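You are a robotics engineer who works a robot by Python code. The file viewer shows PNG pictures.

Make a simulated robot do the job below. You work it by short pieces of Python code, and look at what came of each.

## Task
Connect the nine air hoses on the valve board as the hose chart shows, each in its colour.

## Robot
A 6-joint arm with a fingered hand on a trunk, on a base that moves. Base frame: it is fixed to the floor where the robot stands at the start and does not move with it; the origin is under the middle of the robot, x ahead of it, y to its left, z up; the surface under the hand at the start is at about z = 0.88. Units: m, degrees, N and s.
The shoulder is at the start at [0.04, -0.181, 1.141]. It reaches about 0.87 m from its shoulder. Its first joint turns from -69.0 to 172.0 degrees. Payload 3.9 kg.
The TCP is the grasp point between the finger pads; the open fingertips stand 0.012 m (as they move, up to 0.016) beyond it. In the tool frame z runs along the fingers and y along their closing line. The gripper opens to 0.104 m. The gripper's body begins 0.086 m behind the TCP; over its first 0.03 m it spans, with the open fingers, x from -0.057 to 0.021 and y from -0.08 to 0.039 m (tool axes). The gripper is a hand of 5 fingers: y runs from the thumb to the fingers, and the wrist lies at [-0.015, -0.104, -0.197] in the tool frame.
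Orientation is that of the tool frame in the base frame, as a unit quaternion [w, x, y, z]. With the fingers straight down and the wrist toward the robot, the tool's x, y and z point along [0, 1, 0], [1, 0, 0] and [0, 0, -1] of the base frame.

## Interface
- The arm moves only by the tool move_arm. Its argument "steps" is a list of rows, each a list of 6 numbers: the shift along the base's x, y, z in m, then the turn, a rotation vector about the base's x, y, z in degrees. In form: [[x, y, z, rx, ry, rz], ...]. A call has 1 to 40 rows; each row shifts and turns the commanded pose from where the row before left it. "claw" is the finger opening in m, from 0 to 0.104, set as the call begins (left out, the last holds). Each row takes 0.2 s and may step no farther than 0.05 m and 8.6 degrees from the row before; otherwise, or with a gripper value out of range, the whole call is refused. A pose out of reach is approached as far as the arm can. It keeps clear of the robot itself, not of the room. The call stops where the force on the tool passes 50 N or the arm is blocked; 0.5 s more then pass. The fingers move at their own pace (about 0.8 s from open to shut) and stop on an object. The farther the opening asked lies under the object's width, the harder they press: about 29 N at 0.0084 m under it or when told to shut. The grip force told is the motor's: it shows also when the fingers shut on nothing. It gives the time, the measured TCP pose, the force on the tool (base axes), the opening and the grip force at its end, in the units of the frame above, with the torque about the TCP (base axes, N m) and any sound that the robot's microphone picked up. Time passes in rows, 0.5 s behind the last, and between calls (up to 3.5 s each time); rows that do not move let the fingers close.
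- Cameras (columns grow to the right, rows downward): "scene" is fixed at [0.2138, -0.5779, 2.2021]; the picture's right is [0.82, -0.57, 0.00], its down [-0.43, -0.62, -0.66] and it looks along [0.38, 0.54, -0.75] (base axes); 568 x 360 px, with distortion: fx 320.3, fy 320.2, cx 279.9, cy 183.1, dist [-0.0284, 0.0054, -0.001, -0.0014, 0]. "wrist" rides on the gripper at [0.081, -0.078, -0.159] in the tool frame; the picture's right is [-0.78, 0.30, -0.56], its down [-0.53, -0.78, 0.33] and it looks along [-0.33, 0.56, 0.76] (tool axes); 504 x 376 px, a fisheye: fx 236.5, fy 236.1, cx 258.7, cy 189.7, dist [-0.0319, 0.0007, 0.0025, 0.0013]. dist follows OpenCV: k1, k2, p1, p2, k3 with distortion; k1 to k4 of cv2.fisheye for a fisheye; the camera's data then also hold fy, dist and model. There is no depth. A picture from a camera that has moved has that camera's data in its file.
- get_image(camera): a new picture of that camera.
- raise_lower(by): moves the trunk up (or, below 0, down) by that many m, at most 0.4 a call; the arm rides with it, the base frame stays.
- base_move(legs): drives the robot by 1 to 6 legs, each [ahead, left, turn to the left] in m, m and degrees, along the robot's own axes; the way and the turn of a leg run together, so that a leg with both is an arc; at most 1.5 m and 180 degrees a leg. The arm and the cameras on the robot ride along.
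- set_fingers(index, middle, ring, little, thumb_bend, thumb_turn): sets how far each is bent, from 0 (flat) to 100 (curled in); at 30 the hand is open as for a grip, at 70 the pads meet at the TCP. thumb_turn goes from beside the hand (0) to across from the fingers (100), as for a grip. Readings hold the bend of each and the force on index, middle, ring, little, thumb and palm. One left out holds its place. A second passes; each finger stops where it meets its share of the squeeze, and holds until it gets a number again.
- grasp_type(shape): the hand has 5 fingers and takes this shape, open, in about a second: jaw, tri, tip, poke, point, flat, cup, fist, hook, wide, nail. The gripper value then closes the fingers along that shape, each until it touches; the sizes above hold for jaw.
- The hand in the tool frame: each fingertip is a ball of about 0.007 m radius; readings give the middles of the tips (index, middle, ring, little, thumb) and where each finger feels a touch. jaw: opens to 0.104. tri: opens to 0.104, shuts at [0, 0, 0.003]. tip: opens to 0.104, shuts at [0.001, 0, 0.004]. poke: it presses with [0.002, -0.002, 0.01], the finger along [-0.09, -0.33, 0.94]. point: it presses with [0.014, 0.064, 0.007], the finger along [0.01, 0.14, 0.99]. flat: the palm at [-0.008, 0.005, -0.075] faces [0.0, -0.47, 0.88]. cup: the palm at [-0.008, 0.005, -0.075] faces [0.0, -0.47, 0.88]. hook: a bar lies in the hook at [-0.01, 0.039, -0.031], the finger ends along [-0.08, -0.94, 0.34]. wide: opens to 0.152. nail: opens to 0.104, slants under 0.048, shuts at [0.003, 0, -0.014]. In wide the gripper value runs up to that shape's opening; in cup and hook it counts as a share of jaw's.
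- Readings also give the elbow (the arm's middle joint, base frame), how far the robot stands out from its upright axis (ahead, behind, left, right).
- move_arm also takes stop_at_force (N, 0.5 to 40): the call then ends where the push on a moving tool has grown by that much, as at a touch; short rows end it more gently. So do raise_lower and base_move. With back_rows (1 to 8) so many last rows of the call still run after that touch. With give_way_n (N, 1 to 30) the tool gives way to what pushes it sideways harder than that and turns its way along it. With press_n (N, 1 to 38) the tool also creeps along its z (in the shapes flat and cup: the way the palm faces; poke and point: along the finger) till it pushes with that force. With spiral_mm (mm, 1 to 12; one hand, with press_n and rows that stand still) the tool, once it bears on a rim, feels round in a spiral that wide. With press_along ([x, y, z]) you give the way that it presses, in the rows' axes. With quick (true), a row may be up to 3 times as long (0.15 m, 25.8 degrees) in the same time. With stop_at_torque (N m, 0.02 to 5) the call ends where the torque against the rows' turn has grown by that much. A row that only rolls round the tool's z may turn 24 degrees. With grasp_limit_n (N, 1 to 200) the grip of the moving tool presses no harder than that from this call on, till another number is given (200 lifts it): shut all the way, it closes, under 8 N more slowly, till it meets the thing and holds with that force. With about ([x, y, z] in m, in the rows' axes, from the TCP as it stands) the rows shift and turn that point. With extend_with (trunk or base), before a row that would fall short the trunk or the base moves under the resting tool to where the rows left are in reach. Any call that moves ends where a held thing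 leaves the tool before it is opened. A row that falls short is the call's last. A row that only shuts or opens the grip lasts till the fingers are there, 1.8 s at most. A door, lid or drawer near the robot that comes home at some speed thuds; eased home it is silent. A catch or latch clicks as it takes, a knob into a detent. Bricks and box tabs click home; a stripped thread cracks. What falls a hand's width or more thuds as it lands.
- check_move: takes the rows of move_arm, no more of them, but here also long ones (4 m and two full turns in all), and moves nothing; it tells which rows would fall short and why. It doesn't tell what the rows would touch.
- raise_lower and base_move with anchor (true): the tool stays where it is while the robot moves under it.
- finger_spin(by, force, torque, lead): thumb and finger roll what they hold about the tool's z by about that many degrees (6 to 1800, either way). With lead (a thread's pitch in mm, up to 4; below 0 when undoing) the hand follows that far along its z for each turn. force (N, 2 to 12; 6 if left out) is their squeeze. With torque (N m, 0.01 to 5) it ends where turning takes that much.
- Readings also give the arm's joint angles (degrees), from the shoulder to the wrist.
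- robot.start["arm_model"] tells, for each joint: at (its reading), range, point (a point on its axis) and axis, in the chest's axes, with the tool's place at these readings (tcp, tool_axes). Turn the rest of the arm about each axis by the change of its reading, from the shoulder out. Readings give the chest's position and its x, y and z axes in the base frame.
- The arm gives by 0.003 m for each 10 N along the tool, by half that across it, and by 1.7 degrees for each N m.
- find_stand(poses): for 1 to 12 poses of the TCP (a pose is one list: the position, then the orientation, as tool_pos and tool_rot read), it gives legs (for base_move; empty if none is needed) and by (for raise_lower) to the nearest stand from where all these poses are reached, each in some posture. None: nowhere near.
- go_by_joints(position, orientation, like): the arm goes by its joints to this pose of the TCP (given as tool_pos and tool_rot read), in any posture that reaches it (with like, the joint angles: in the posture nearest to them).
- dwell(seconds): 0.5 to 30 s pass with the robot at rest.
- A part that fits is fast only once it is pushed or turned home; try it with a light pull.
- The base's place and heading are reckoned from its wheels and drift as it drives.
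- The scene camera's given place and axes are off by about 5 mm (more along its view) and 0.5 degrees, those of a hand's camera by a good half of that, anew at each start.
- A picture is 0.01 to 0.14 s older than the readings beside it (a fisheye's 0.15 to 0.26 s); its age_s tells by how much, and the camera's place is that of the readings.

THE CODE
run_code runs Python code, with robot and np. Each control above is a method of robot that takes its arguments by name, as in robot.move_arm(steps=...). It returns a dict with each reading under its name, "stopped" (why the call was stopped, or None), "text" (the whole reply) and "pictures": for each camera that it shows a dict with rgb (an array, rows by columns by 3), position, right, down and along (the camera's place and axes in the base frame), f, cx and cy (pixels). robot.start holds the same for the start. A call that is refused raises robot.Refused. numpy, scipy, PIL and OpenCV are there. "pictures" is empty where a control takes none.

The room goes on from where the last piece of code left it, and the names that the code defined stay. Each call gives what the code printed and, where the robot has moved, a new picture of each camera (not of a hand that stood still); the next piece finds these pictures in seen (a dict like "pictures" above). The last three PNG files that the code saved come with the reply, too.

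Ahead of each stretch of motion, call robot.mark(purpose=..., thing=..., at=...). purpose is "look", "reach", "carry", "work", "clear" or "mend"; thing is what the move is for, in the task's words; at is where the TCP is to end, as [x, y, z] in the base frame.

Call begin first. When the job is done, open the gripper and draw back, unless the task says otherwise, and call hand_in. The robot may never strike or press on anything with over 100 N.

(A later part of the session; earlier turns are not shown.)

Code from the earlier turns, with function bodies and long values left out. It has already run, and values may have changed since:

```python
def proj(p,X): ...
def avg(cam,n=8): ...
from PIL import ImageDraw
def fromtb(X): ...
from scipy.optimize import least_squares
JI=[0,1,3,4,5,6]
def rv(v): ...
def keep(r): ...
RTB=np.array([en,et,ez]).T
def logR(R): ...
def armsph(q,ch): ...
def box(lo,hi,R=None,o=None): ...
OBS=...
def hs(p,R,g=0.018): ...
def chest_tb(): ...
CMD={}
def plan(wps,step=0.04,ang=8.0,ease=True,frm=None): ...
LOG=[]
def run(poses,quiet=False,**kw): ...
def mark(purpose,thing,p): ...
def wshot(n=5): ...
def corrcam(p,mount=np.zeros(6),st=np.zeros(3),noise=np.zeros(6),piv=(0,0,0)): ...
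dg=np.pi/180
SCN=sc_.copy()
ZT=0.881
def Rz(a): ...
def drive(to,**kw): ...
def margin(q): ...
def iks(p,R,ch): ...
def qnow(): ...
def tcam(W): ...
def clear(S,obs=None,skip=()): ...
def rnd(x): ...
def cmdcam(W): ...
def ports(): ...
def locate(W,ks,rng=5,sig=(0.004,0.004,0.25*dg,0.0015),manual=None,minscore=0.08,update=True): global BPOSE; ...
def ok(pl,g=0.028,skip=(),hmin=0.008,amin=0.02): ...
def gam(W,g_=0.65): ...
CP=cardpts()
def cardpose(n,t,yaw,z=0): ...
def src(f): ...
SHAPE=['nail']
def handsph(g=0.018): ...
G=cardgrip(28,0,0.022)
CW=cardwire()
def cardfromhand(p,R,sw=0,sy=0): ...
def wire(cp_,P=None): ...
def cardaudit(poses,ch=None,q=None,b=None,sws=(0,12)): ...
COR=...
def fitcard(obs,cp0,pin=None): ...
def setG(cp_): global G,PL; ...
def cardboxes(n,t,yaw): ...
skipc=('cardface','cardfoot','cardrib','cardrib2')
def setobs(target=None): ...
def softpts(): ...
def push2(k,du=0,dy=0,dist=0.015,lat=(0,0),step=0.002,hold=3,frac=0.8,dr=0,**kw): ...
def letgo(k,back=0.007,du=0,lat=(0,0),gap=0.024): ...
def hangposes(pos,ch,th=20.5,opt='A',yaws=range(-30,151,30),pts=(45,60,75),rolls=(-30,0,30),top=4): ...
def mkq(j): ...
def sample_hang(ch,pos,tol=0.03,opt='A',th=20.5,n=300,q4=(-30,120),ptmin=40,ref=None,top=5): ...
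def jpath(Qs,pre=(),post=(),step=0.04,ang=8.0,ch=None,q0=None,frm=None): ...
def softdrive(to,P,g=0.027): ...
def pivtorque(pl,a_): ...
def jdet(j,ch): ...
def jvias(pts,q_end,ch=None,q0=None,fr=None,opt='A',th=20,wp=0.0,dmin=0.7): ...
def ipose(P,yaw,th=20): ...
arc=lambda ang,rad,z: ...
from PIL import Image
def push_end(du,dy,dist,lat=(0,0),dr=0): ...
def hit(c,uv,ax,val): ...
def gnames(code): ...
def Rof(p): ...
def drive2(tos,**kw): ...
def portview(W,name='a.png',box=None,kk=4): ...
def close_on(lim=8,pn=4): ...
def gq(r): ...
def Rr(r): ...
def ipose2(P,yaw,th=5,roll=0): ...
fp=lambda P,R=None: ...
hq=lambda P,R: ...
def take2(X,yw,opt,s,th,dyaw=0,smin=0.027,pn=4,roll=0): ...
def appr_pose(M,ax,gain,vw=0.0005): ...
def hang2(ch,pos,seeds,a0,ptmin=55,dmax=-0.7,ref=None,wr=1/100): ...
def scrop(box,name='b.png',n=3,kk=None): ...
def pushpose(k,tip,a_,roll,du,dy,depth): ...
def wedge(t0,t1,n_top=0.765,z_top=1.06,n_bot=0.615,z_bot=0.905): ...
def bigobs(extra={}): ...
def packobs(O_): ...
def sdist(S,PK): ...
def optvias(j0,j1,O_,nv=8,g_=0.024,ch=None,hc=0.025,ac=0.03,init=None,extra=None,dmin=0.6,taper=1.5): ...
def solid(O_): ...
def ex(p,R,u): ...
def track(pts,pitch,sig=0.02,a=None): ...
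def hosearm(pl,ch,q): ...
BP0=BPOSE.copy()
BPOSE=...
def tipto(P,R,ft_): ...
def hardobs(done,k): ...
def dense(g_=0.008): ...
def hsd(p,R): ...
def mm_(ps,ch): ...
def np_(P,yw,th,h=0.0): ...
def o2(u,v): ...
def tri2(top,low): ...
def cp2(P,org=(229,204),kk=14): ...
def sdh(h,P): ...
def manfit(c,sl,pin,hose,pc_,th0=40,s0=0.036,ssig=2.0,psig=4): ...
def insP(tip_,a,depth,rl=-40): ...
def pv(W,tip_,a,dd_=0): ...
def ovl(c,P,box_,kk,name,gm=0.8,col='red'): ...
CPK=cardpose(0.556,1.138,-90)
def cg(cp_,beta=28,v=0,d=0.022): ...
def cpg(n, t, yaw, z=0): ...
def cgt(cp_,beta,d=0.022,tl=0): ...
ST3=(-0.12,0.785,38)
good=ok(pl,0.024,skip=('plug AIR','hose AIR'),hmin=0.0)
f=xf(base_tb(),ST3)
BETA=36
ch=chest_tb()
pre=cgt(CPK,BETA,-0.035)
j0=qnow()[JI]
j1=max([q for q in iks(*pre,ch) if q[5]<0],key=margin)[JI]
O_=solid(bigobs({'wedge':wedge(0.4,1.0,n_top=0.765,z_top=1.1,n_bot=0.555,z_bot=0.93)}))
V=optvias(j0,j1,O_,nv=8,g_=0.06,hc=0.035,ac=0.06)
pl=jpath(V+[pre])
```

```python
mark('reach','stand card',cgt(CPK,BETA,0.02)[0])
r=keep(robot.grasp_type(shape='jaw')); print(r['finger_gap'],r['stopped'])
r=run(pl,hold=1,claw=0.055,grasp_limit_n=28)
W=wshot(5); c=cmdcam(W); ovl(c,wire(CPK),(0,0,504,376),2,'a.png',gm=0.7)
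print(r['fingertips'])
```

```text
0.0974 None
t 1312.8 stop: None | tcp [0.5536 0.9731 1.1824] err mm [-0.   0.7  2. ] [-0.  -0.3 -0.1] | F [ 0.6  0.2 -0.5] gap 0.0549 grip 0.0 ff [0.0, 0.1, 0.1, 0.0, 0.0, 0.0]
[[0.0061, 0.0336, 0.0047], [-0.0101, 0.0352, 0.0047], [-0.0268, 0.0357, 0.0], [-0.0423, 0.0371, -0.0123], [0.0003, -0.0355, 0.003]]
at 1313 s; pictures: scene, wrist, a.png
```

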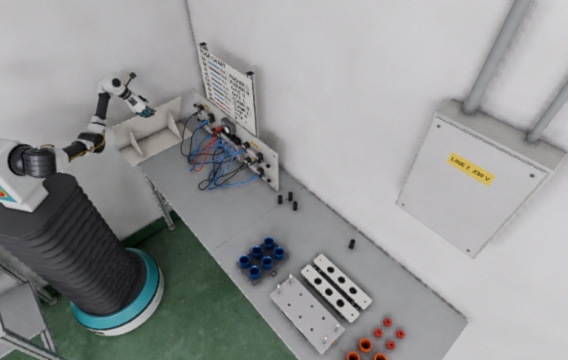

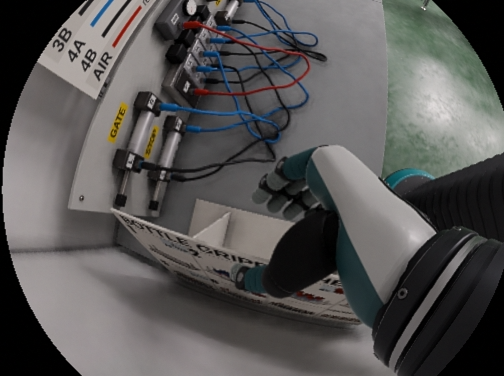

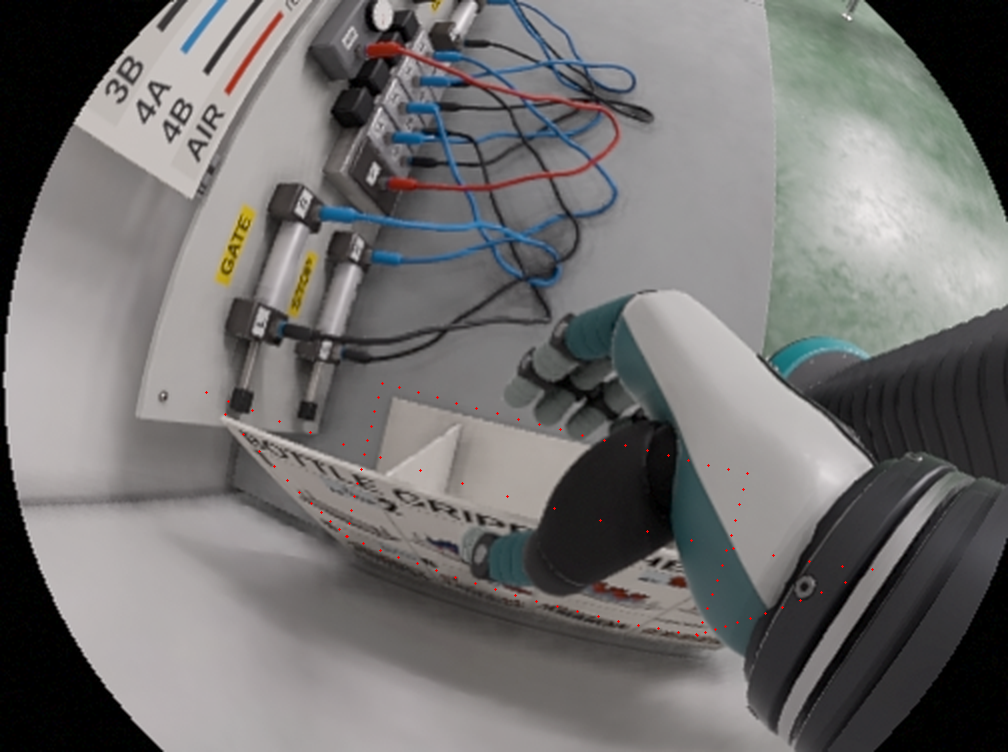

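```python
hh=lambda P:(np.array(P,float)+.5)/2-.5
I=Image.fromarray(gam(c,0.7)['rgb'].astype(np.uint8)).crop((100,180,380,340)).resize((1400,800),Image.LANCZOS); I.save('a.png')
Pp=ports(); box_=(140,0,260,200); kk=5
I=Image.fromarray(gam(c,0.7)['rgb'].astype(np.uint8)).crop(box_).resize(((box_[2]-box_[0])*kk,(box_[3]-box_[1])*kk),Image.LANCZOS); dd=ImageDraw.Draw(I)
for k_ in Pp:
    u,v=proj(c,fromtb(Pp[k_]))[0]; u=(u-box_[0]+.5)*kk-.5; v=(v-box_[1]+.5)*kk-.5; dd.ellipse([u-3,v-3,u+3,v+3],outline='yellow'); dd.text((u+4,v-12),k_,fill='lime')
I.save('b.png')
S=corrcam(avg('scene',10),SCN); S0=corrcam(robot.start['pictures']['scene'],SCN)
ovl(S0,wire(cardpose(0.592,0.84,0)),(130,70,250,190),8,'c.png')
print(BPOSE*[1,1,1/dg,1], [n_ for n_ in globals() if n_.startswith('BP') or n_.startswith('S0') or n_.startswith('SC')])
```

```text
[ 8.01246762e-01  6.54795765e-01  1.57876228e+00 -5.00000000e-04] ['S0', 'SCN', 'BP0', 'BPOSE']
at 1313 s; pictures: a.png, b.png, c.png
```

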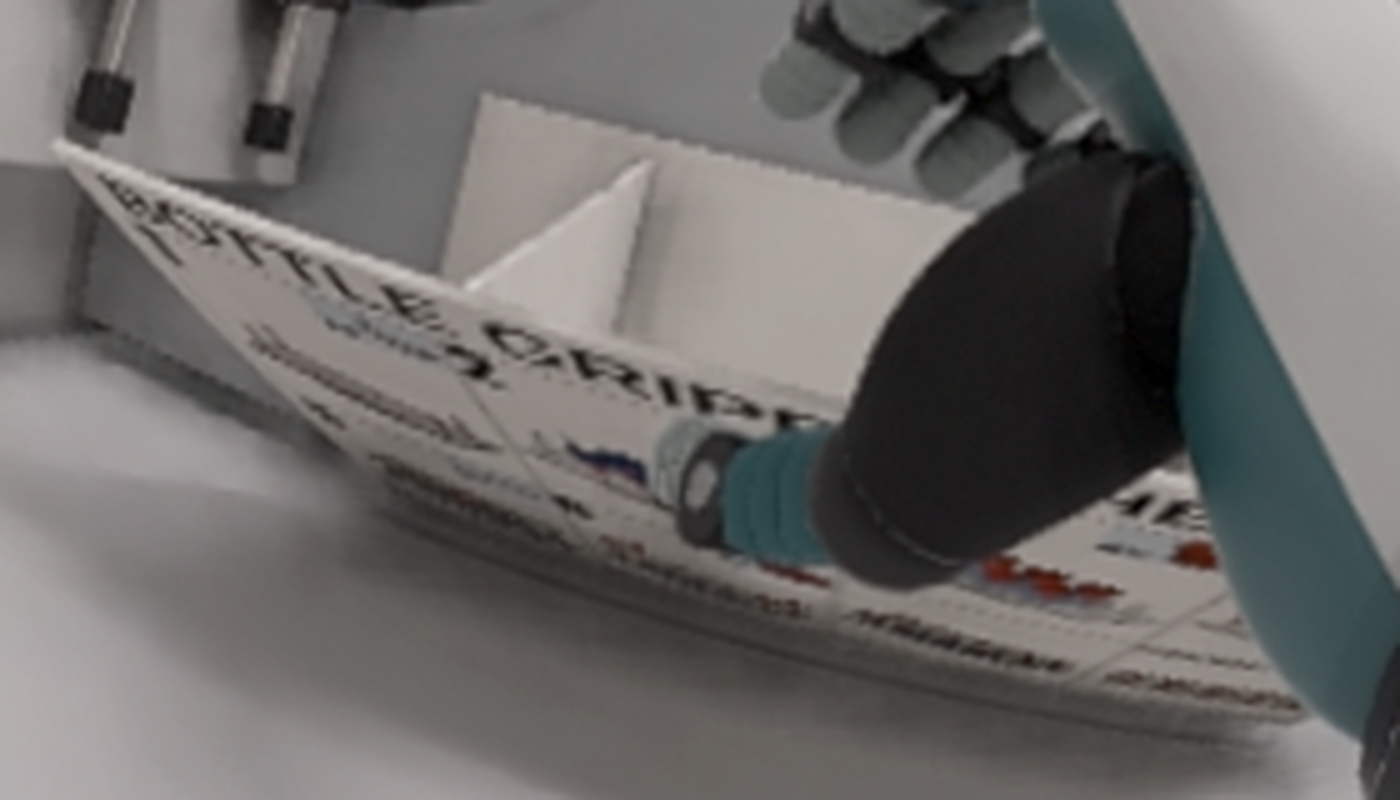

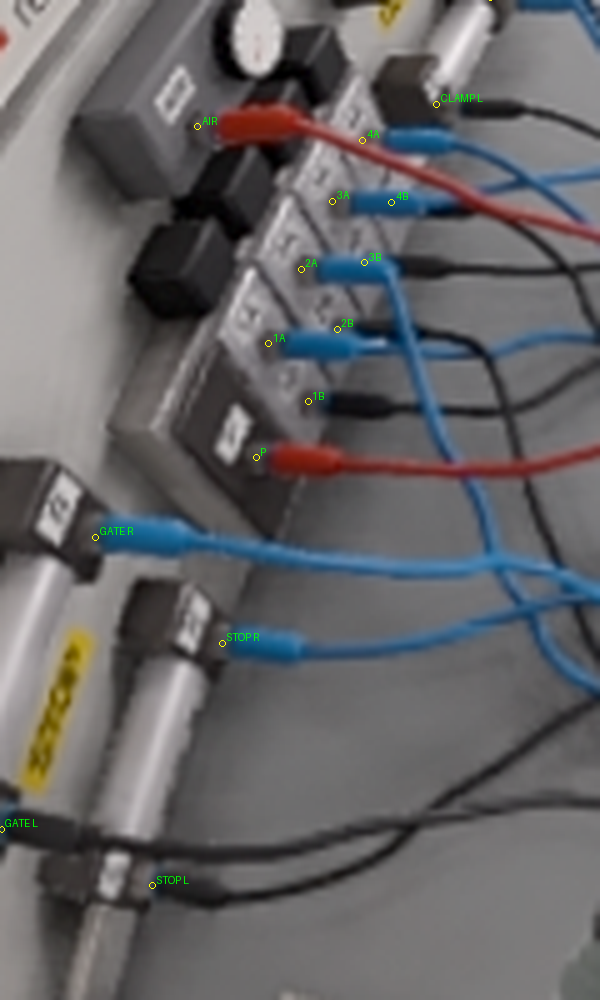

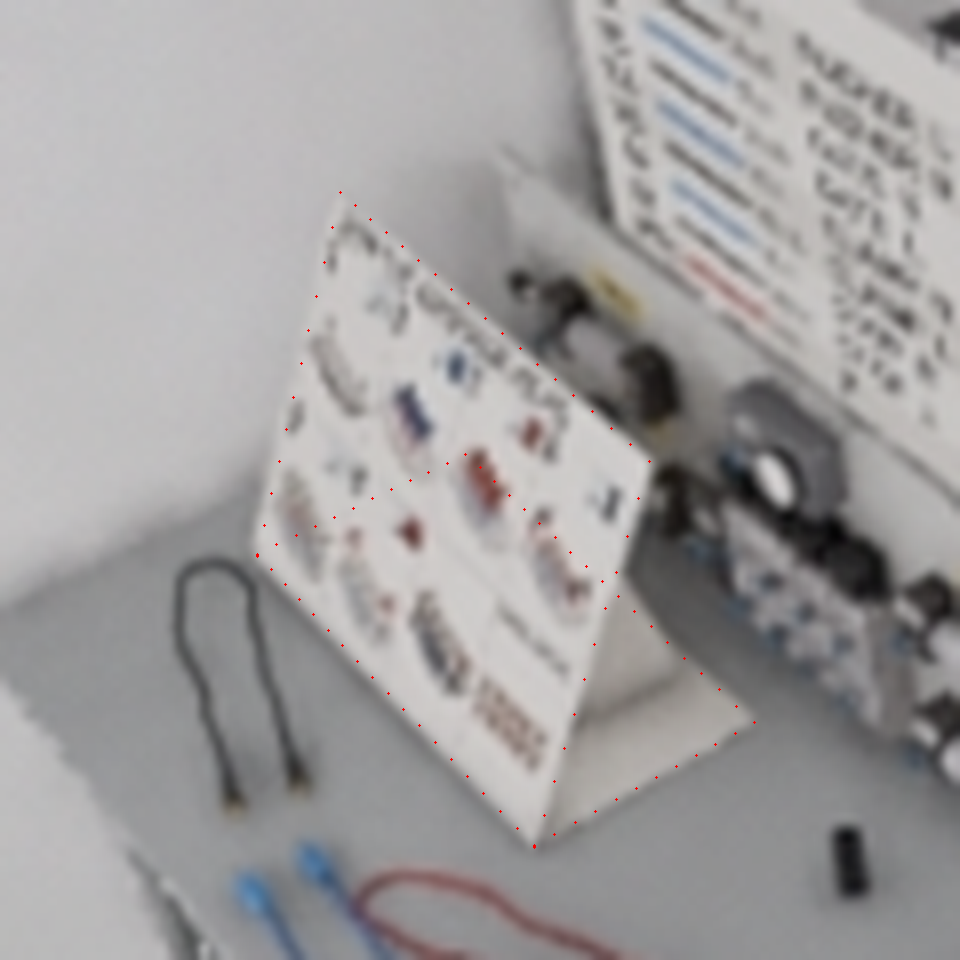

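```python
man={k_:cp2([uv_],(140,0),5)[0] for k_,uv_ in {'AIR':(220,127),'4A':(388,140),'3A':(355,202),'2A':(323,270),'1A':(288,344),'P':(275,459),'GATE R':(106,538),'STOP R':(235,645),'CLAMP L':(465,107),'1B':(328,404)}.items()}
locate(W,[],sig=(0.02,0.02,1.0*dg,0.001),manual=man); BPOSE[3]=-0.0005; print('BP0',BP0*[1,1,1/dg,1])
def fit2d(c,pts,lines,x0):
    def f(x):
        o,Rc=cardpose(*x); r_=[]
        for k_,uv_ in pts: r_+=list(proj(c,fromtb(o+Rc@np.array(COR[k_])))[0]-uv_)
        for (ka,kb),uv_ in lines:
            L=proj(c,fromtb(o+np.linspace(COR[ka],COR[kb],400)@Rc.T)); i=np.linalg.norm(L-uv_,axis=1).argmin(); i=min(i,398); t_=L[i+1]-L[i]; t_/=np.linalg.norm(t_); r_.append(t_[0]*(uv_-L[i])[1]-t_[1]*(uv_-L[i])[0])
        return np.array(r_)
    s_=least_squares(f,x0,x_scale=[.001,.001,.3]); print(s_.x.round(4),s_.fun.round(1)); return s_.x
q5=lambda u,v:cp2([(u,v)],(100,180),5)[0]
xc=fit2d(c,[('TL',q5(55,146)),('BL',q5(484,96))],[(('TL','TR'),q5(460,287)),(('TL','TR'),q5(1180,482)),(('BL','BR'),q5(960,208)),(('FL','FR'),q5(1200,708)),(('FL','FR'),q5(700,608))],[0.55,1.145,-90])
ovl(c,wire(cardpose(*xc)),(100,180,380,340),5,'a.png',gm=0.7)
```

```text
board [ 0.7903  0.6549 -0.078  -0.0009] shift mm [-11.    0.1  -0.4] res px {'AIR': 0.4, '4A': 0.1, '3A': 0.3, '2A': 0.1, '1A': 0.2, 'P': 0.4, 'GATE R': 0.6, 'STOP R': 0.3, 'CLAMP L': 0.6, '1B': 0.3}
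BP0 [ 8.05824379e-01  6.59744898e-01  1.45415313e+00 -7.37993171e-04]
[  0.5348   1.1473 -89.4009] [-0.1 -0.4  0.5 -0.6 -2.  -1.  -0.9  2.1  4.5]
at 1313 s; pictures: a.png
```

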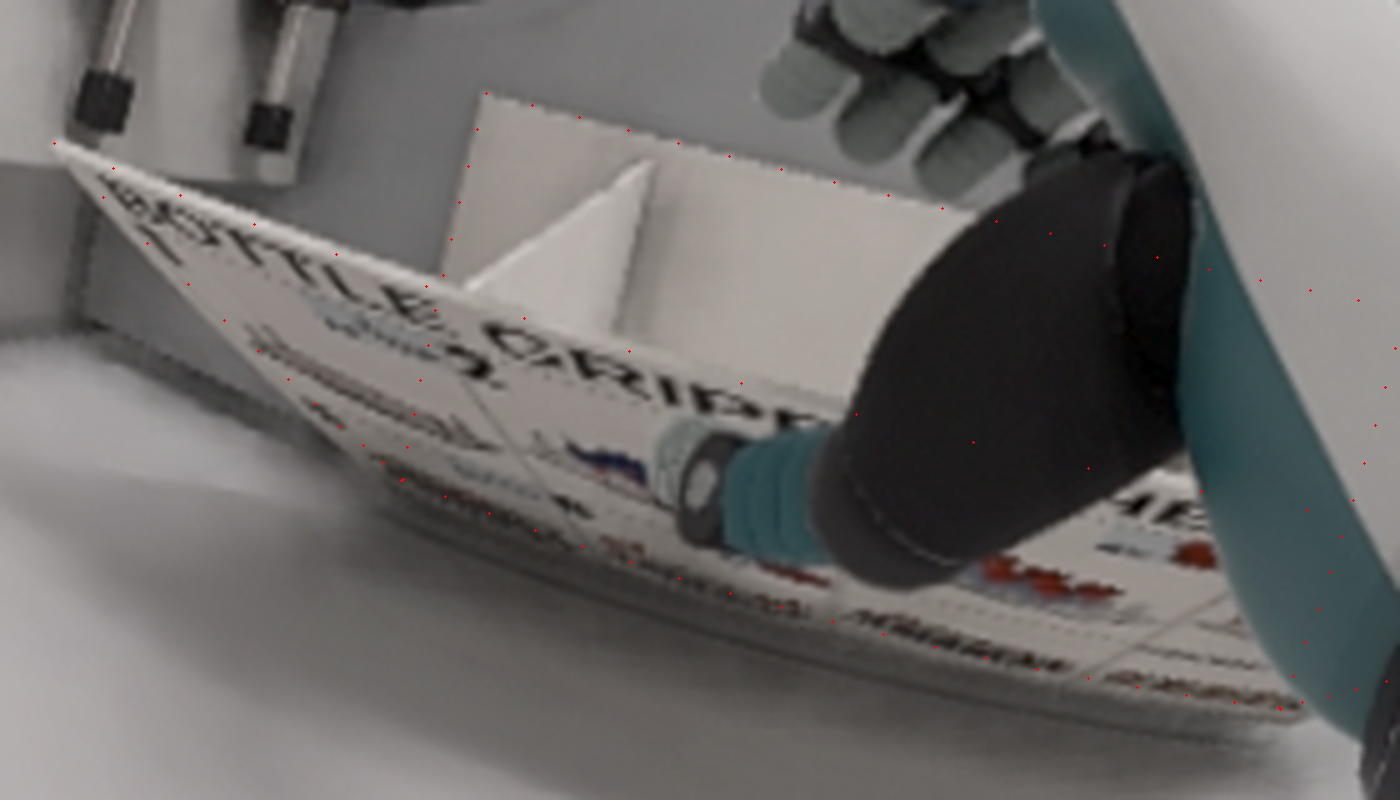

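```python
CPK=cardpose(0.535,1.148,-89.4); OBS.update(cardboxes(0.535,1.148,-89.4)); OBS['wallL']=(np.array([0,1.23,1.5]),np.array([2,0.08,1.5]),np.eye(3)); setobs()
OBS.update(cardboxes(0.535,1.148,-89.4))
g1=cgt(CPK,BETA,-0.008); g2=cgt(CPK,BETA,0.02)
pl=plan([g1,g2],step=0.02)
if ok(pl,0.055,amin=0.035,hmin=0.005):
    r=run(pl,hold=1)
    if not r['stopped'] and max(r['finger forces'])<1:
        r=run([],hold=6,claw=0,grasp_limit_n=28); print(r['fingertips'],r.get('touch'))
    W=wshot(4); c=cmdcam(W); ovl(c,wire(CPK),(0,0,504,376),2,'a.png',gm=0.7)
```

```text
rows 5 ikerr 0.000 jump 2 margin (8, 0, [56, -9, 67, -36, -107, 140]) arm (0.048, 'wallL', 7, 4) hand (0.017, 'cardface', 17, 4) end [53, -12, 62, -37, -101, 144]
t 1314.2 stop: None | tcp [0.5338 1.0102 1.1306] err mm [-0.3  1.1 -1.7] [ 0.1 -0.2 -0.2] | F [-0.1  0.2  0.2] gap 0.0549 grip 0.1 ff [0.1, 0.1, 0.0, 0.0, 0.1, 0.1]
t 1317.8 stop: None | tcp [0.5332 1.0099 1.1314] err mm [-0.8  0.4 -0.4] [-0.3 -0.3  0.2] | F [-1.1 -1.1  0.7] gap 0.0009 grip 28.1 ff [9.9, 9.6, 4.8, 1.7, 24.5, 0.1]
    {'mean force': [-0.06, -0.54, 0.0], 'touch': [[0.004, 0.0002, 0.0018], [-0.0107, 0.0003, 0.0027], [-0.0275, 0.0016, 0.0], [-0.0429, -0.0001, -0.012], [-0.0002, -0.0022, 0.003]]}
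[[0.0043, 0.006, 0.0018], [-0.0126, 0.0051, 0.0043], [-0.0282, 0.0054, 0.0001], [-0.0445, 0.005, -0.0118], [0.0, -0.0055, 0.002]] [[0.004, 0.0002, 0.0018], [-0.0107, 0.0003, 0.0027], [-0.0275, 0.0016, 0.0], [-0.0429, -0.0001, -0.012], [-0.0002, -0.0022, 0.003]]
at 1318 s; pictures: scene, wrist, a.png
```

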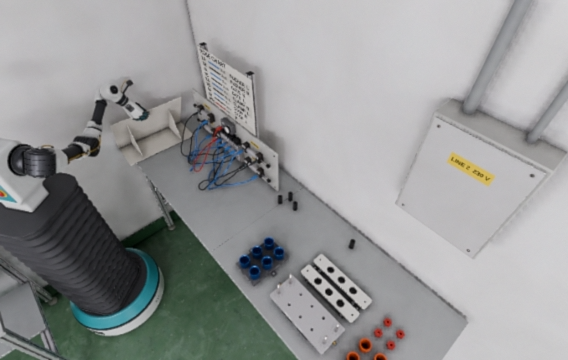

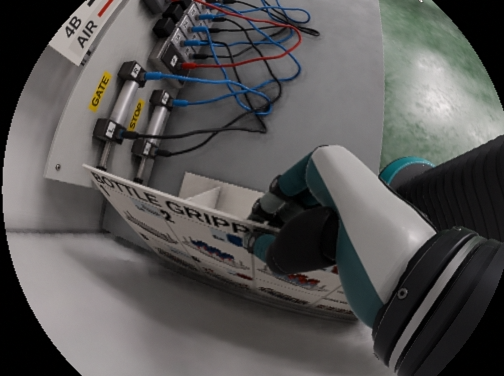

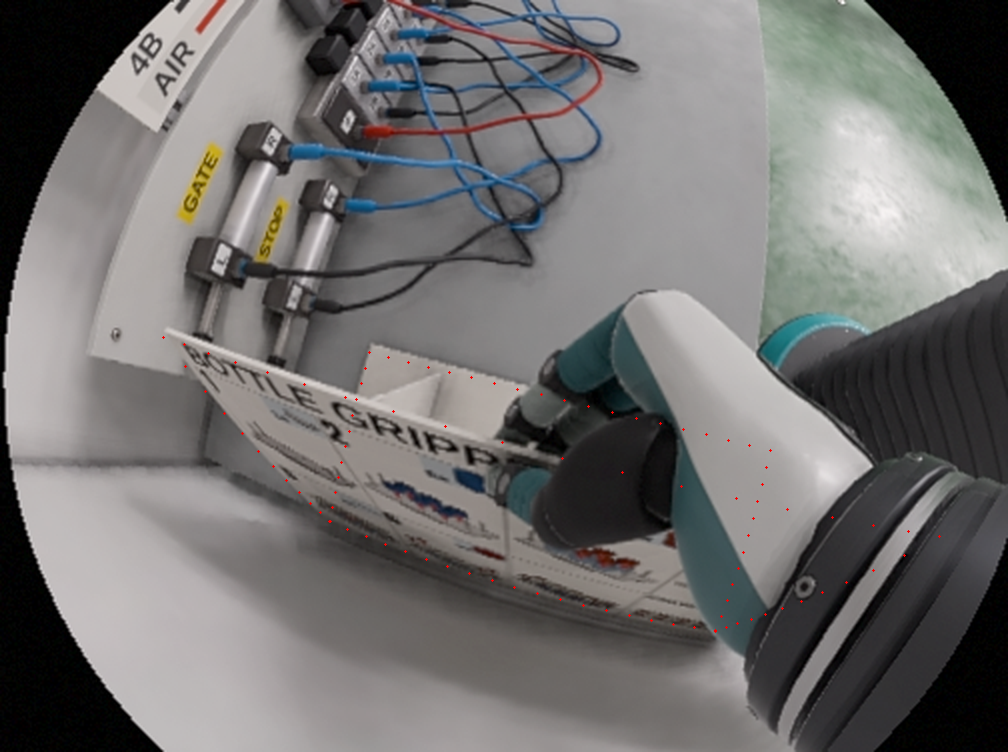

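```python
setG(CPK); p0,R0=CMD['p'].copy(),CMD['R'].copy()
Rt=rv(CPK[1][:,1]*3)@R0
pl=plan([(p0+[-0.001,-0.003,0.012],R0),(p0+[-0.004,-0.018,0.032],Rt)],step=0.012)
if ok(pl,0.004,amin=0.035,skip=skipc):
    mark('carry','stand card',[0.70,0.865,1.133]); r=run(pl,hold=3)
    W=wshot(5); c=cmdcam(W); cpn=cardfromhand(CMD['p'],CMD['R'],0); ovl(c,wire(cpn),(50,130,400,376),3,'a.png',gm=0.7)
    S=corrcam(avg('scene',8),SCN); ovl(S,wire((cpn[0]+[0.021,-0.009,0],cpn[1])),(100,70,220,190),8,'b.png')
    print(r['torque'],r.get('touch'))
```

```text
rows 5 ikerr 0.000 jump 2 margin (9, 4, [53, -11, 70, -35, -106, 141]) arm (0.048, 'wallL', 7, 0) hand (0.073, 'wallL', 22, 0) end [53, -11, 70, -35, -106, 141]
t 1319.5 stop: None | tcp [0.5303 0.9907 1.1627] err mm [ 0.5 -0.9 -1. ] [0.  0.2 0. ] | F [-0.3 -0.1 -2.4] gap 0.0007 grip 28.3 ff [12.9, 10.1, 2.8, 0.0, 24.5, 0.1]
    {'mean force': [-0.25, -0.21, -2.84], 'touch': [[0.0053, 0.0022, 0.0027], [-0.0132, 0.0, 0.0032], [-0.0279, -0.002, 0.0011], None, [0.0001, -0.0021, 0.0012]]}
[-0.15, 0.0, 0.02] [[0.0053, 0.0022, 0.0027], [-0.0132, 0.0, 0.0032], [-0.0279, -0.002, 0.0011], None, [0.0001, -0.0021, 0.0012]]
at 1320 s; pictures: scene, wrist, a.png, b.png
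```

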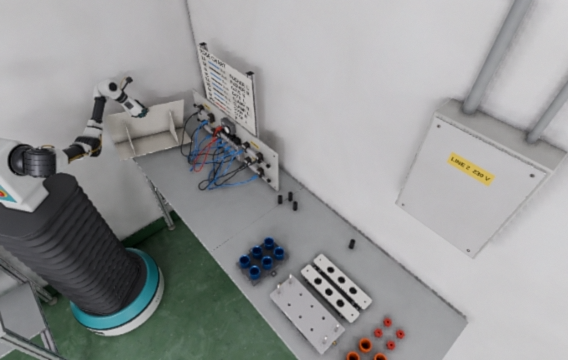

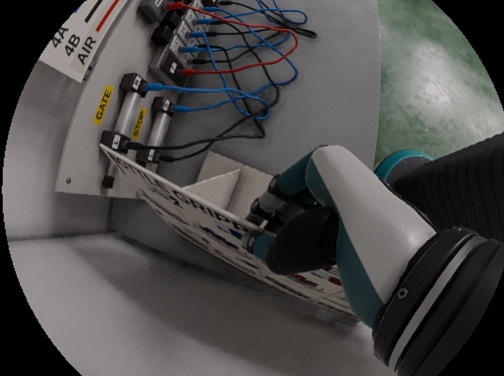

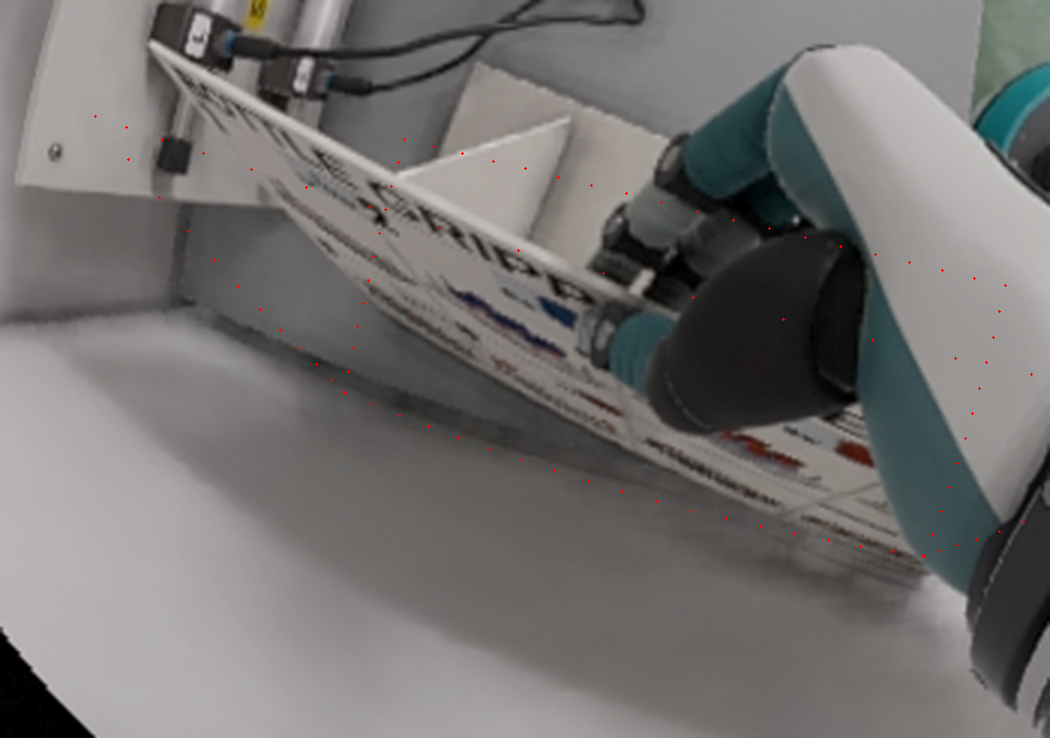

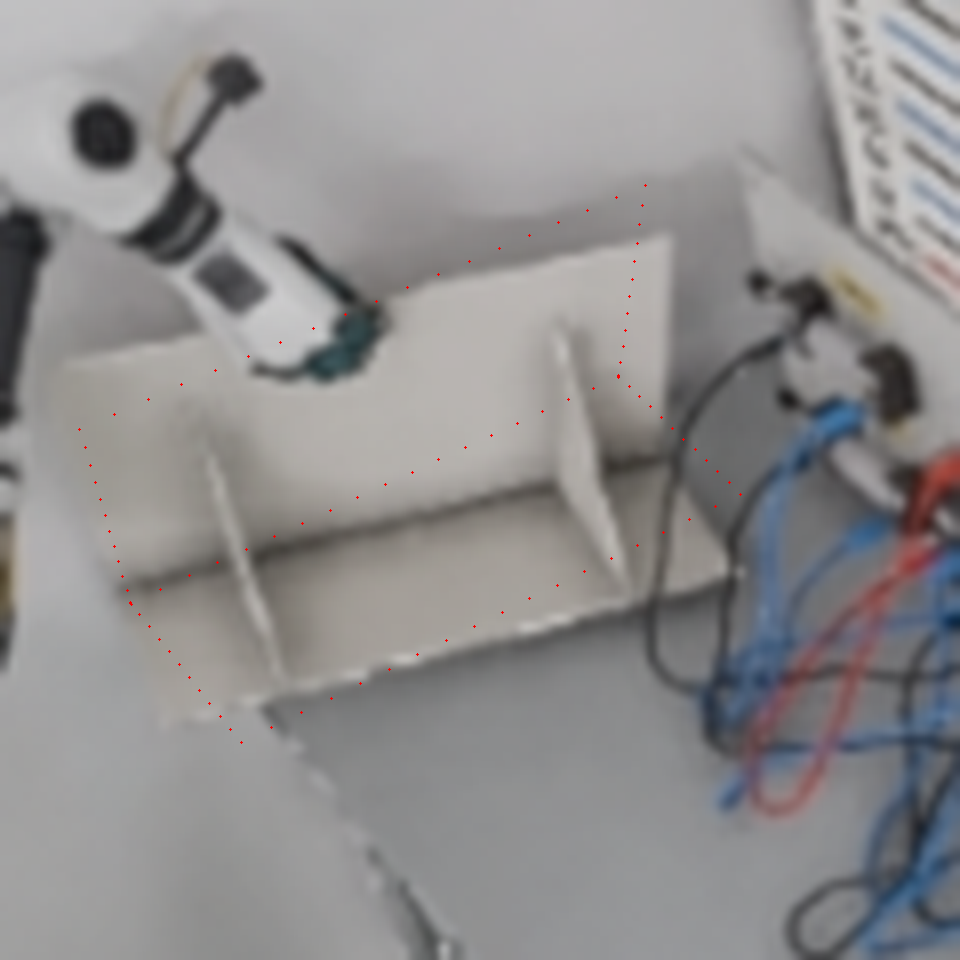

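```python
def od(Sc,off=(-0.021,0.009),yaw=0.0):
    q=dict(Sc); q['position']=np.array(Sc['position'])+RTB@np.r_[off,0]; q.pop('_f',None); q.pop('_b',None); return q
So=od(S); s8=lambda u,v:cp2([(u,v)],(100,70),8)[0]; w3=lambda u,v:cp2([(u,v)],(50,130),3)[0]
cpf=fitcard([(So,'TL',s8(672,235),0.7),(So,'TR',s8(52,362),0.8),(So,'BL',s8(742,575),0.7),(So,'BR',s8(168,725),0.7),(So,'FR',s8(120,588),1),(c,'TL',w3(149,43),1),(c,'BL',w3(478,63),1)],cpn)
print('rot from level (card axes)',np.degrees(logR(Rz(-89.4).T@cpf[1])).round(1))
ovl(c,wire(cpf),(50,130,400,376),3,'a.png',gm=0.7); ovl(So,wire(cpf),(100,70,220,190),8,'b.png')
```

```text
shift [2.4 1.3 2.4] rot [-7.3  6.6 -9.9] res [ 0.2 -1.2 -0.2  0.3  0.2 -1.5  1.7 -0.4  0.6  0.3  0.2 -0.2  1.9  0.6
  0.6  0.3  0.6]
{'TL': [0.738, 0.951, 1.16], 'TR': [0.333, 1.02, 1.204], 'FL': [0.731, 1.078, 0.885], 'FR': [0.325, 1.148, 0.929], 'BL': [0.701, 0.894, 0.902], 'BR': [0.295, 0.964, 0.945]}
rot from level (card axes) [ -6.5  -4.3 -10.1]
at 1320 s; pictures: a.png, b.png
```

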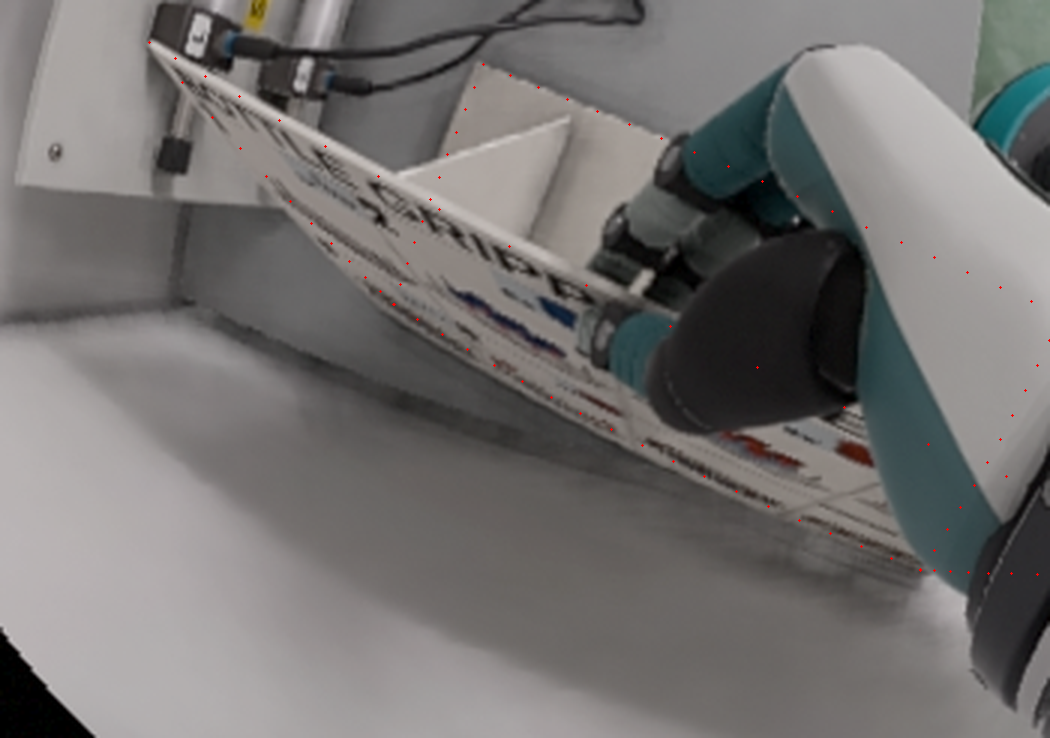

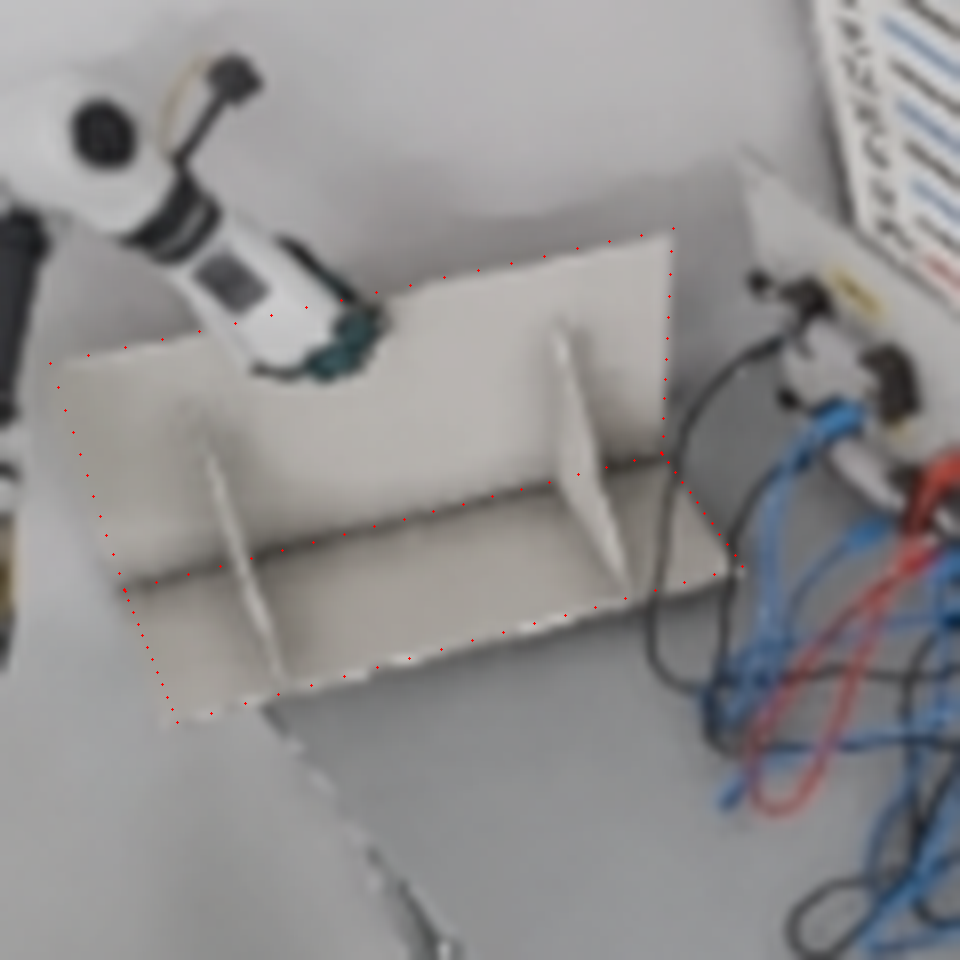

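```python
Gflat=G; setG(cpf); ch=chest_tb()
CN=np.array([COR[k_] for k_ in ('FL','FR','BL','BR')],float); CN[:,2]=0
def hc(pn,pt,yaw,dl,clr,rl=0):
    Rc=Rz(yaw)@rv([rl,dl,0]); top=np.array([0.147,0,0.266]); o=np.array([pn,pt,0])-Rc@top; o[2]=ZT+clr-(CN@Rc.T)[:,2].min()
    return o+Rc@G[0],Rc@G[1]
KW=[(0.525,0.975,-88,-3,0.02),(0.51,0.93,-60,-1,0.03),(0.495,0.885,-30,1,0.03),(0.495,0.865,0,3,0.015),(0.50,0.865,0,4,0.003),(0.55,0.865,0,4,0.003),(0.6,0.865,0,4,0.003),(0.6,0.865,0,0,0.0)]
for kw in KW:
    ps=hc(*kw); print(kw,ps[0].round(3),[(q[JI].round().astype(int).tolist(),round(margin(q)),rnd(clear(armsph(q,ch),skip=skipc))[:2]) for q in iks(*ps,ch) if q[5]<0][:1])
```

```text
(0.525, 0.975, -88, -3, 0.02) [0.52  0.98  1.155] [([43, -11, 85, -34, -100, 128], 8, (0.115, 'wallL'))]
(0.51, 0.93, -60, -1, 0.03) [0.503 0.933 1.161] [([36, 5, 106, -1, -107, 108], 8, (0.234, 'wallL'))]
(0.495, 0.885, -30, 1, 0.03) [0.487 0.884 1.159] [([29, 32, 111, 46, -101, 99], 14, (0.227, 'table'))]
(0.495, 0.865, 0, 3, 0.015) [0.488 0.861 1.146] [([37, 37, 92, 67, -104, 66], 11, (0.218, 'hose AIR'))]
(0.5, 0.865, 0, 4, 0.003) [0.492 0.861 1.134] [([38, 37, 89, 66, -103, 64], 12, (0.204, 'hose AIR'))]
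(0.55, 0.865, 0, 4, 0.003) [0.542 0.861 1.134] [([49, 33, 70, 59, -104, 53], 11, (0.173, 'hose AIR'))]
(0.6, 0.865, 0, 4, 0.003) [0.592 0.861 1.134] [([67, 29, 39, 47, -99, 37], 16, (0.15, 'hose AIR'))]
(0.6, 0.865, 0, 0, 0.0) [0.594 0.861 1.128] [([61, 29, 48, 49, -97, 38], 18, (0.152, 'hose AIR'))]
at 1320 s; pictures: none, as the robot has not moved
```

```python
KW=[(0.51,0.975,-88,-3,0.018,-2),(0.50,0.925,-62,-1,0.028),(0.49,0.88,-32,1,0.03),(0.485,0.865,0,3,0.018)]
pl=plan([hc(*kw) for kw in KW],step=0.02,ang=5)
print(ok(pl,0.004,amin=0.035,skip=skipc))
for p,R in pl[::3]+[pl[-1]]:
    o,Rc=cardfromhand(p,R,0); C_={k_:(o+Rc@np.array(v)) for k_,v in COR.items()}
    print(' '.join('%s(%.3f,%.3f,%.3f)'%(k_,*C_[k_]) for k_ in ('FL','FR','BL','BR')))
cardaudit(pl,sws=(-3,6))
```

```text
rows 22 ikerr 0.000 jump 8 margin (7, 9, [32, 11, 112, 9, -108, 107]) arm (0.082, 'wallL', 7, 0) hand (0.108, 'wallL', 22, 0) end [36, 38, 95, 69, -103, 68]
True
FL(0.724,1.087,0.888) FR(0.314,1.138,0.925) BL(0.702,0.902,0.903) BR(0.293,0.952,0.941)
FL(0.689,1.126,0.902) FR(0.278,1.077,0.914) BL(0.711,0.940,0.911) BR(0.300,0.891,0.923)
FL(0.642,1.143,0.907) FR(0.256,0.994,0.911) BL(0.709,0.969,0.913) BR(0.323,0.819,0.917)
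FL(0.582,1.150,0.911) FR(0.244,0.910,0.912) BL(0.690,0.997,0.914) BR(0.353,0.757,0.914)
FL(0.511,1.143,0.913) FR(0.244,0.827,0.914) BL(0.654,1.022,0.913) BR(0.387,0.706,0.914)
FL(0.441,1.128,0.915) FR(0.260,0.756,0.916) BL(0.609,1.047,0.912) BR(0.429,0.674,0.912)
FL(0.373,1.101,0.913) FR(0.291,0.695,0.914) BL(0.556,1.064,0.907) BR(0.474,0.658,0.907)
FL(0.324,1.072,0.910) FR(0.324,0.658,0.910) BL(0.511,1.072,0.901) BR(0.511,0.658,0.901)
FL(0.324,1.072,0.910) FR(0.324,0.658,0.910) BL(0.511,1.072,0.901) BR(0.511,0.658,0.901)
card: room (-0.01, 'wallL', 144, 8, -3) arm (np.float64(0.009), 9) from base axis 0.357
at 1320 s; pictures: scene, wrist
```

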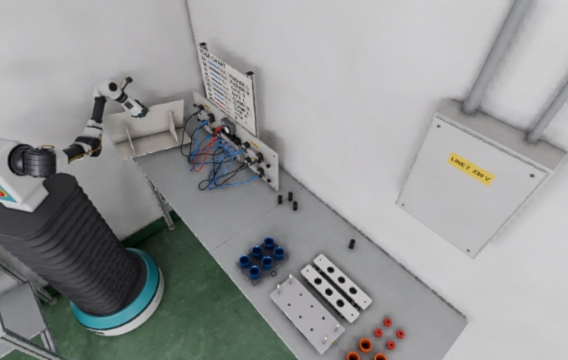

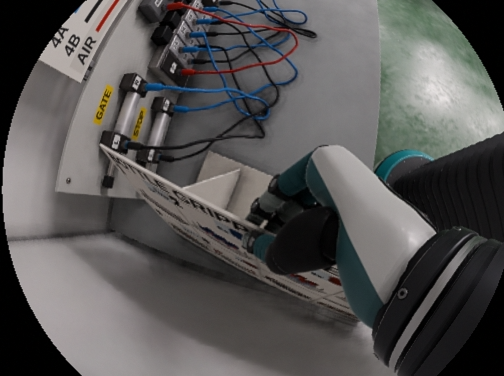

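```python
HP=np.array([(0.575,0.835,0.885),(0.585,0.80,0.89),(0.54,0.68,0.89),(0.55,0.66,0.93),(0.585,0.75,0.895),(0.60,0.86,0.92),(0.64,0.89,0.955),(0.68,0.92,0.99),(0.64,0.86,0.905),(0.68,0.90,0.92),(0.72,0.945,1.03),(0.75,0.96,0.93)])
PA=np.vstack([CP,CW])
def evalc(kw):
    p,R=hc(*kw); Q=[q for q in iks(p,R,ch) if q[5]<0 and abs(q[4])<120]
    if not Q: return None
    q=max(Q,key=margin); A_=armsph(q,ch); o,Rc=cardfromhand(p,R,0); P=PA@Rc.T+o
    return margin(q),1.155-P[:,1].max(),(np.linalg.norm(P[:,None]-A_[None,:,:3],axis=2)-A_[None,:,3]).min(),np.linalg.norm(P[:,None]-HP[None],axis=2).min()
for yaw,dl in ((-85,-3),(-72,-2),(-60,-2),(-45,-1),(-30,0),(-15,2)):
    out=[]
    for n_ in np.arange(0.48,0.57,0.01):
        for t_ in np.arange(0.84,0.99,0.01):
            e=evalc((n_,t_,yaw,dl,0.025))
            if e: out.append((min(e[0]/200,e[1]*1.2,e[2],e[3]*1.3),round(n_,2),round(t_,2),np.round(e,3).tolist()))
    out.sort(reverse=True); print(yaw,[(round(x[0],3),)+x[1:] for x in out[:2]])
```

```text
-85 [(np.float64(0.034), np.float64(0.52), np.float64(0.97), [8.292, 0.034, 0.046, 0.026]), (np.float64(0.033), np.float64(0.51), np.float64(0.97), [6.561, 0.034, 0.044, 0.031])]
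-72 [(np.float64(0.027), np.float64(0.56), np.float64(0.84), [9.809, 0.12, 0.027, 0.022]), (np.float64(0.027), np.float64(0.56), np.float64(0.85), [9.962, 0.11, 0.027, 0.02])]
-60 [(np.float64(0.029), np.float64(0.56), np.float64(0.84), [13.261, 0.092, 0.029, 0.025]), (np.float64(0.027), np.float64(0.56), np.float64(0.85), [12.857, 0.082, 0.027, 0.021])]
-45 [(np.float64(0.035), np.float64(0.48), np.float64(0.84), [16.368, 0.068, 0.035, 0.028]), (np.float64(0.029), np.float64(0.5), np.float64(0.85), [14.774, 0.058, 0.029, 0.023])]
-30 [(np.float64(0.052), np.float64(0.48), np.float64(0.84), [25.401, 0.062, 0.052, 0.05]), (np.float64(0.05), np.float64(0.49), np.float64(0.84), [24.543, 0.062, 0.05, 0.044])]
-15 [(np.float64(0.058), np.float64(0.5), np.float64(0.84), [21.038, 0.075, 0.058, 0.049]), (np.float64(0.057), np.float64(0.48), np.float64(0.84), [23.467, 0.075, 0.057, 0.066])]
at 1320 s; pictures: none, as the robot has not moved
```

```python
def near(kw):
    p,R=hc(*kw); Q=[q for q in iks(p,R,ch) if q[5]<0 and abs(q[4])<120]
    if not Q: return None
    q=max(Q,key=margin); A_=armsph(q,ch); o,Rc=cardfromhand(p,R,0); P=PA@Rc.T+o; D=np.linalg.norm(P[:,None]-A_[None,:,:3],axis=2)-A_[None,:,3]; i,j=np.unravel_index(D.argmin(),D.shape)
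    return kw,np.round(evalc(kw),3).tolist(),PA[i].round(2).tolist(),int(j),A_[j].round(3).tolist()
for kw in [(0.50,0.94,-74,-2,0.02),(0.50,0.90,-60,-2,0.025),(0.50,0.90,-60,-2,0.012),(0.50,0.90,-60,-6,0.012),(0.50,0.90,-60,3,0.012),(0.50,0.90,-60,-2,0.012,3),(0.50,0.90,-60,-2,0.012,-4),(0.52,0.90,-60,-2,0.012),(0.48,0.90,-60,-2,0.012),(0.49,0.87,-45,-2,0.012)]: print(near(kw))
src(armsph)
```

```text
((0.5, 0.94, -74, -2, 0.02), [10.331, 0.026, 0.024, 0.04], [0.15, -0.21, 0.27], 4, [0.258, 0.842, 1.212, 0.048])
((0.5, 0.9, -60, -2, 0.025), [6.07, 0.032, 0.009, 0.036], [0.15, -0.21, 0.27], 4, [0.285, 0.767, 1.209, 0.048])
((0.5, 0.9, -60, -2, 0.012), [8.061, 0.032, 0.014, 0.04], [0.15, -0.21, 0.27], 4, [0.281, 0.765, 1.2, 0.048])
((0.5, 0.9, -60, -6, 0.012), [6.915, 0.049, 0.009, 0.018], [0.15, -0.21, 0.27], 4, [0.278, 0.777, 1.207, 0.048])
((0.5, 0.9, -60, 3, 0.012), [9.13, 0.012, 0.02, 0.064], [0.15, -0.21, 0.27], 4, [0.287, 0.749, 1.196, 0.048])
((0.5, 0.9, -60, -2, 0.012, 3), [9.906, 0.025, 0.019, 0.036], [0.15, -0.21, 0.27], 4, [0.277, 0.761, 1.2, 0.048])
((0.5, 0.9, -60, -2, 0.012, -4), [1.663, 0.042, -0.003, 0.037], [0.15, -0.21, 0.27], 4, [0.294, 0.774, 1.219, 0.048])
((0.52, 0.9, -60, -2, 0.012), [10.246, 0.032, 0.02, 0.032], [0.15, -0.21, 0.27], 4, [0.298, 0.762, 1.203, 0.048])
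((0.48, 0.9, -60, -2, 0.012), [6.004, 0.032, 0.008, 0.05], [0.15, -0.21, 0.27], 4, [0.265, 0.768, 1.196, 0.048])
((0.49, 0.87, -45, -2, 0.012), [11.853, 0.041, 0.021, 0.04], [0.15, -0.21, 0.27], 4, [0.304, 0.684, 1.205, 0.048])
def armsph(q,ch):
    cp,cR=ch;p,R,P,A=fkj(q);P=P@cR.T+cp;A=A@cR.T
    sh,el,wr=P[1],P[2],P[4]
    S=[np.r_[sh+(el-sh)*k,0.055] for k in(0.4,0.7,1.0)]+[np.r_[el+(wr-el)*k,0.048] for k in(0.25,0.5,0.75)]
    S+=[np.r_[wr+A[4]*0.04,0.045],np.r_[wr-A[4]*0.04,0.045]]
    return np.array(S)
at 1320 s; pictures: none, as the robot has not moved
```

```python
KW=[(0.515,0.97,-86,-3,0.014,-1),(0.517,0.935,-73,-2,0.012,2),(0.52,0.90,-60,-1,0.012,3),(0.498,0.868,-45,0,0.014,2.5),(0.486,0.852,-28,1,0.016,1),(0.485,0.862,0,3,0.016)]
pl=plan([hc(*kw) for kw in KW],step=0.02,ang=5)
good=ok(pl,0.004,amin=0.035,skip=skipc); OBS['wallL']=(np.array([0,1.235,1.5]),np.array([2,0.08,1.5]),np.eye(3))
cardaudit(pl[2:],sws=(0,4))
if good:
    r=run(pl,hold=3); print(r['torque'],r.get('touch'))
    W=wshot(5); c=cmdcam(W); cpn=cardfromhand(CMD['p'],CMD['R'],0); ovl(c,wire(cpn),(0,0,504,376),2,'a.png',gm=0.7)
    S=corrcam(avg('scene',8),SCN); So=od(S,(-0.019,0.007)); ovl(So,wire(cpn),(110,90,230,210),8,'b.png')
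```

```text
rows 22 ikerr 0.000 jump 9 margin (7, 2, [43, -11, 87, -34, -102, 128]) arm (0.081, 'wallL', 7, 0) hand (0.108, 'wallL', 22, 0) end [35, 39, 95, 69, -103, 68]
card: room (0.007, 'hose STOP L', 62, 3, 4) arm (np.float64(0.026), 7) from base axis 0.370
t 1325.2 stop: None | tcp [0.4797 0.8574 1.1454] err mm [ 2.  -0.1 -1.1] [ 0.1  0.2 -0.2] | F [-0.2 -0.1 -2.7] gap 0.001 grip 27.9 ff [11.7, 11.0, 3.7, 0.0, 25.1, 0.1]
    {'mean force': [0.08, 0.04, -2.64], 'touch': [[0.0072, 0.0022, 0.0034], [-0.0103, 0.0013, 0.0051], [-0.0274, -0.001, 0.0023], None, [-0.0008, -0.0021, 0.0013]]}
[0.06, -0.18, 0.0] [[0.0072, 0.0022, 0.0034], [-0.0103, 0.0013, 0.0051], [-0.0274, -0.001, 0.0023], None, [-0.0008, -0.0021, 0.0013]]
at 1325 s; pictures: scene, wrist, a.png, b.png
```

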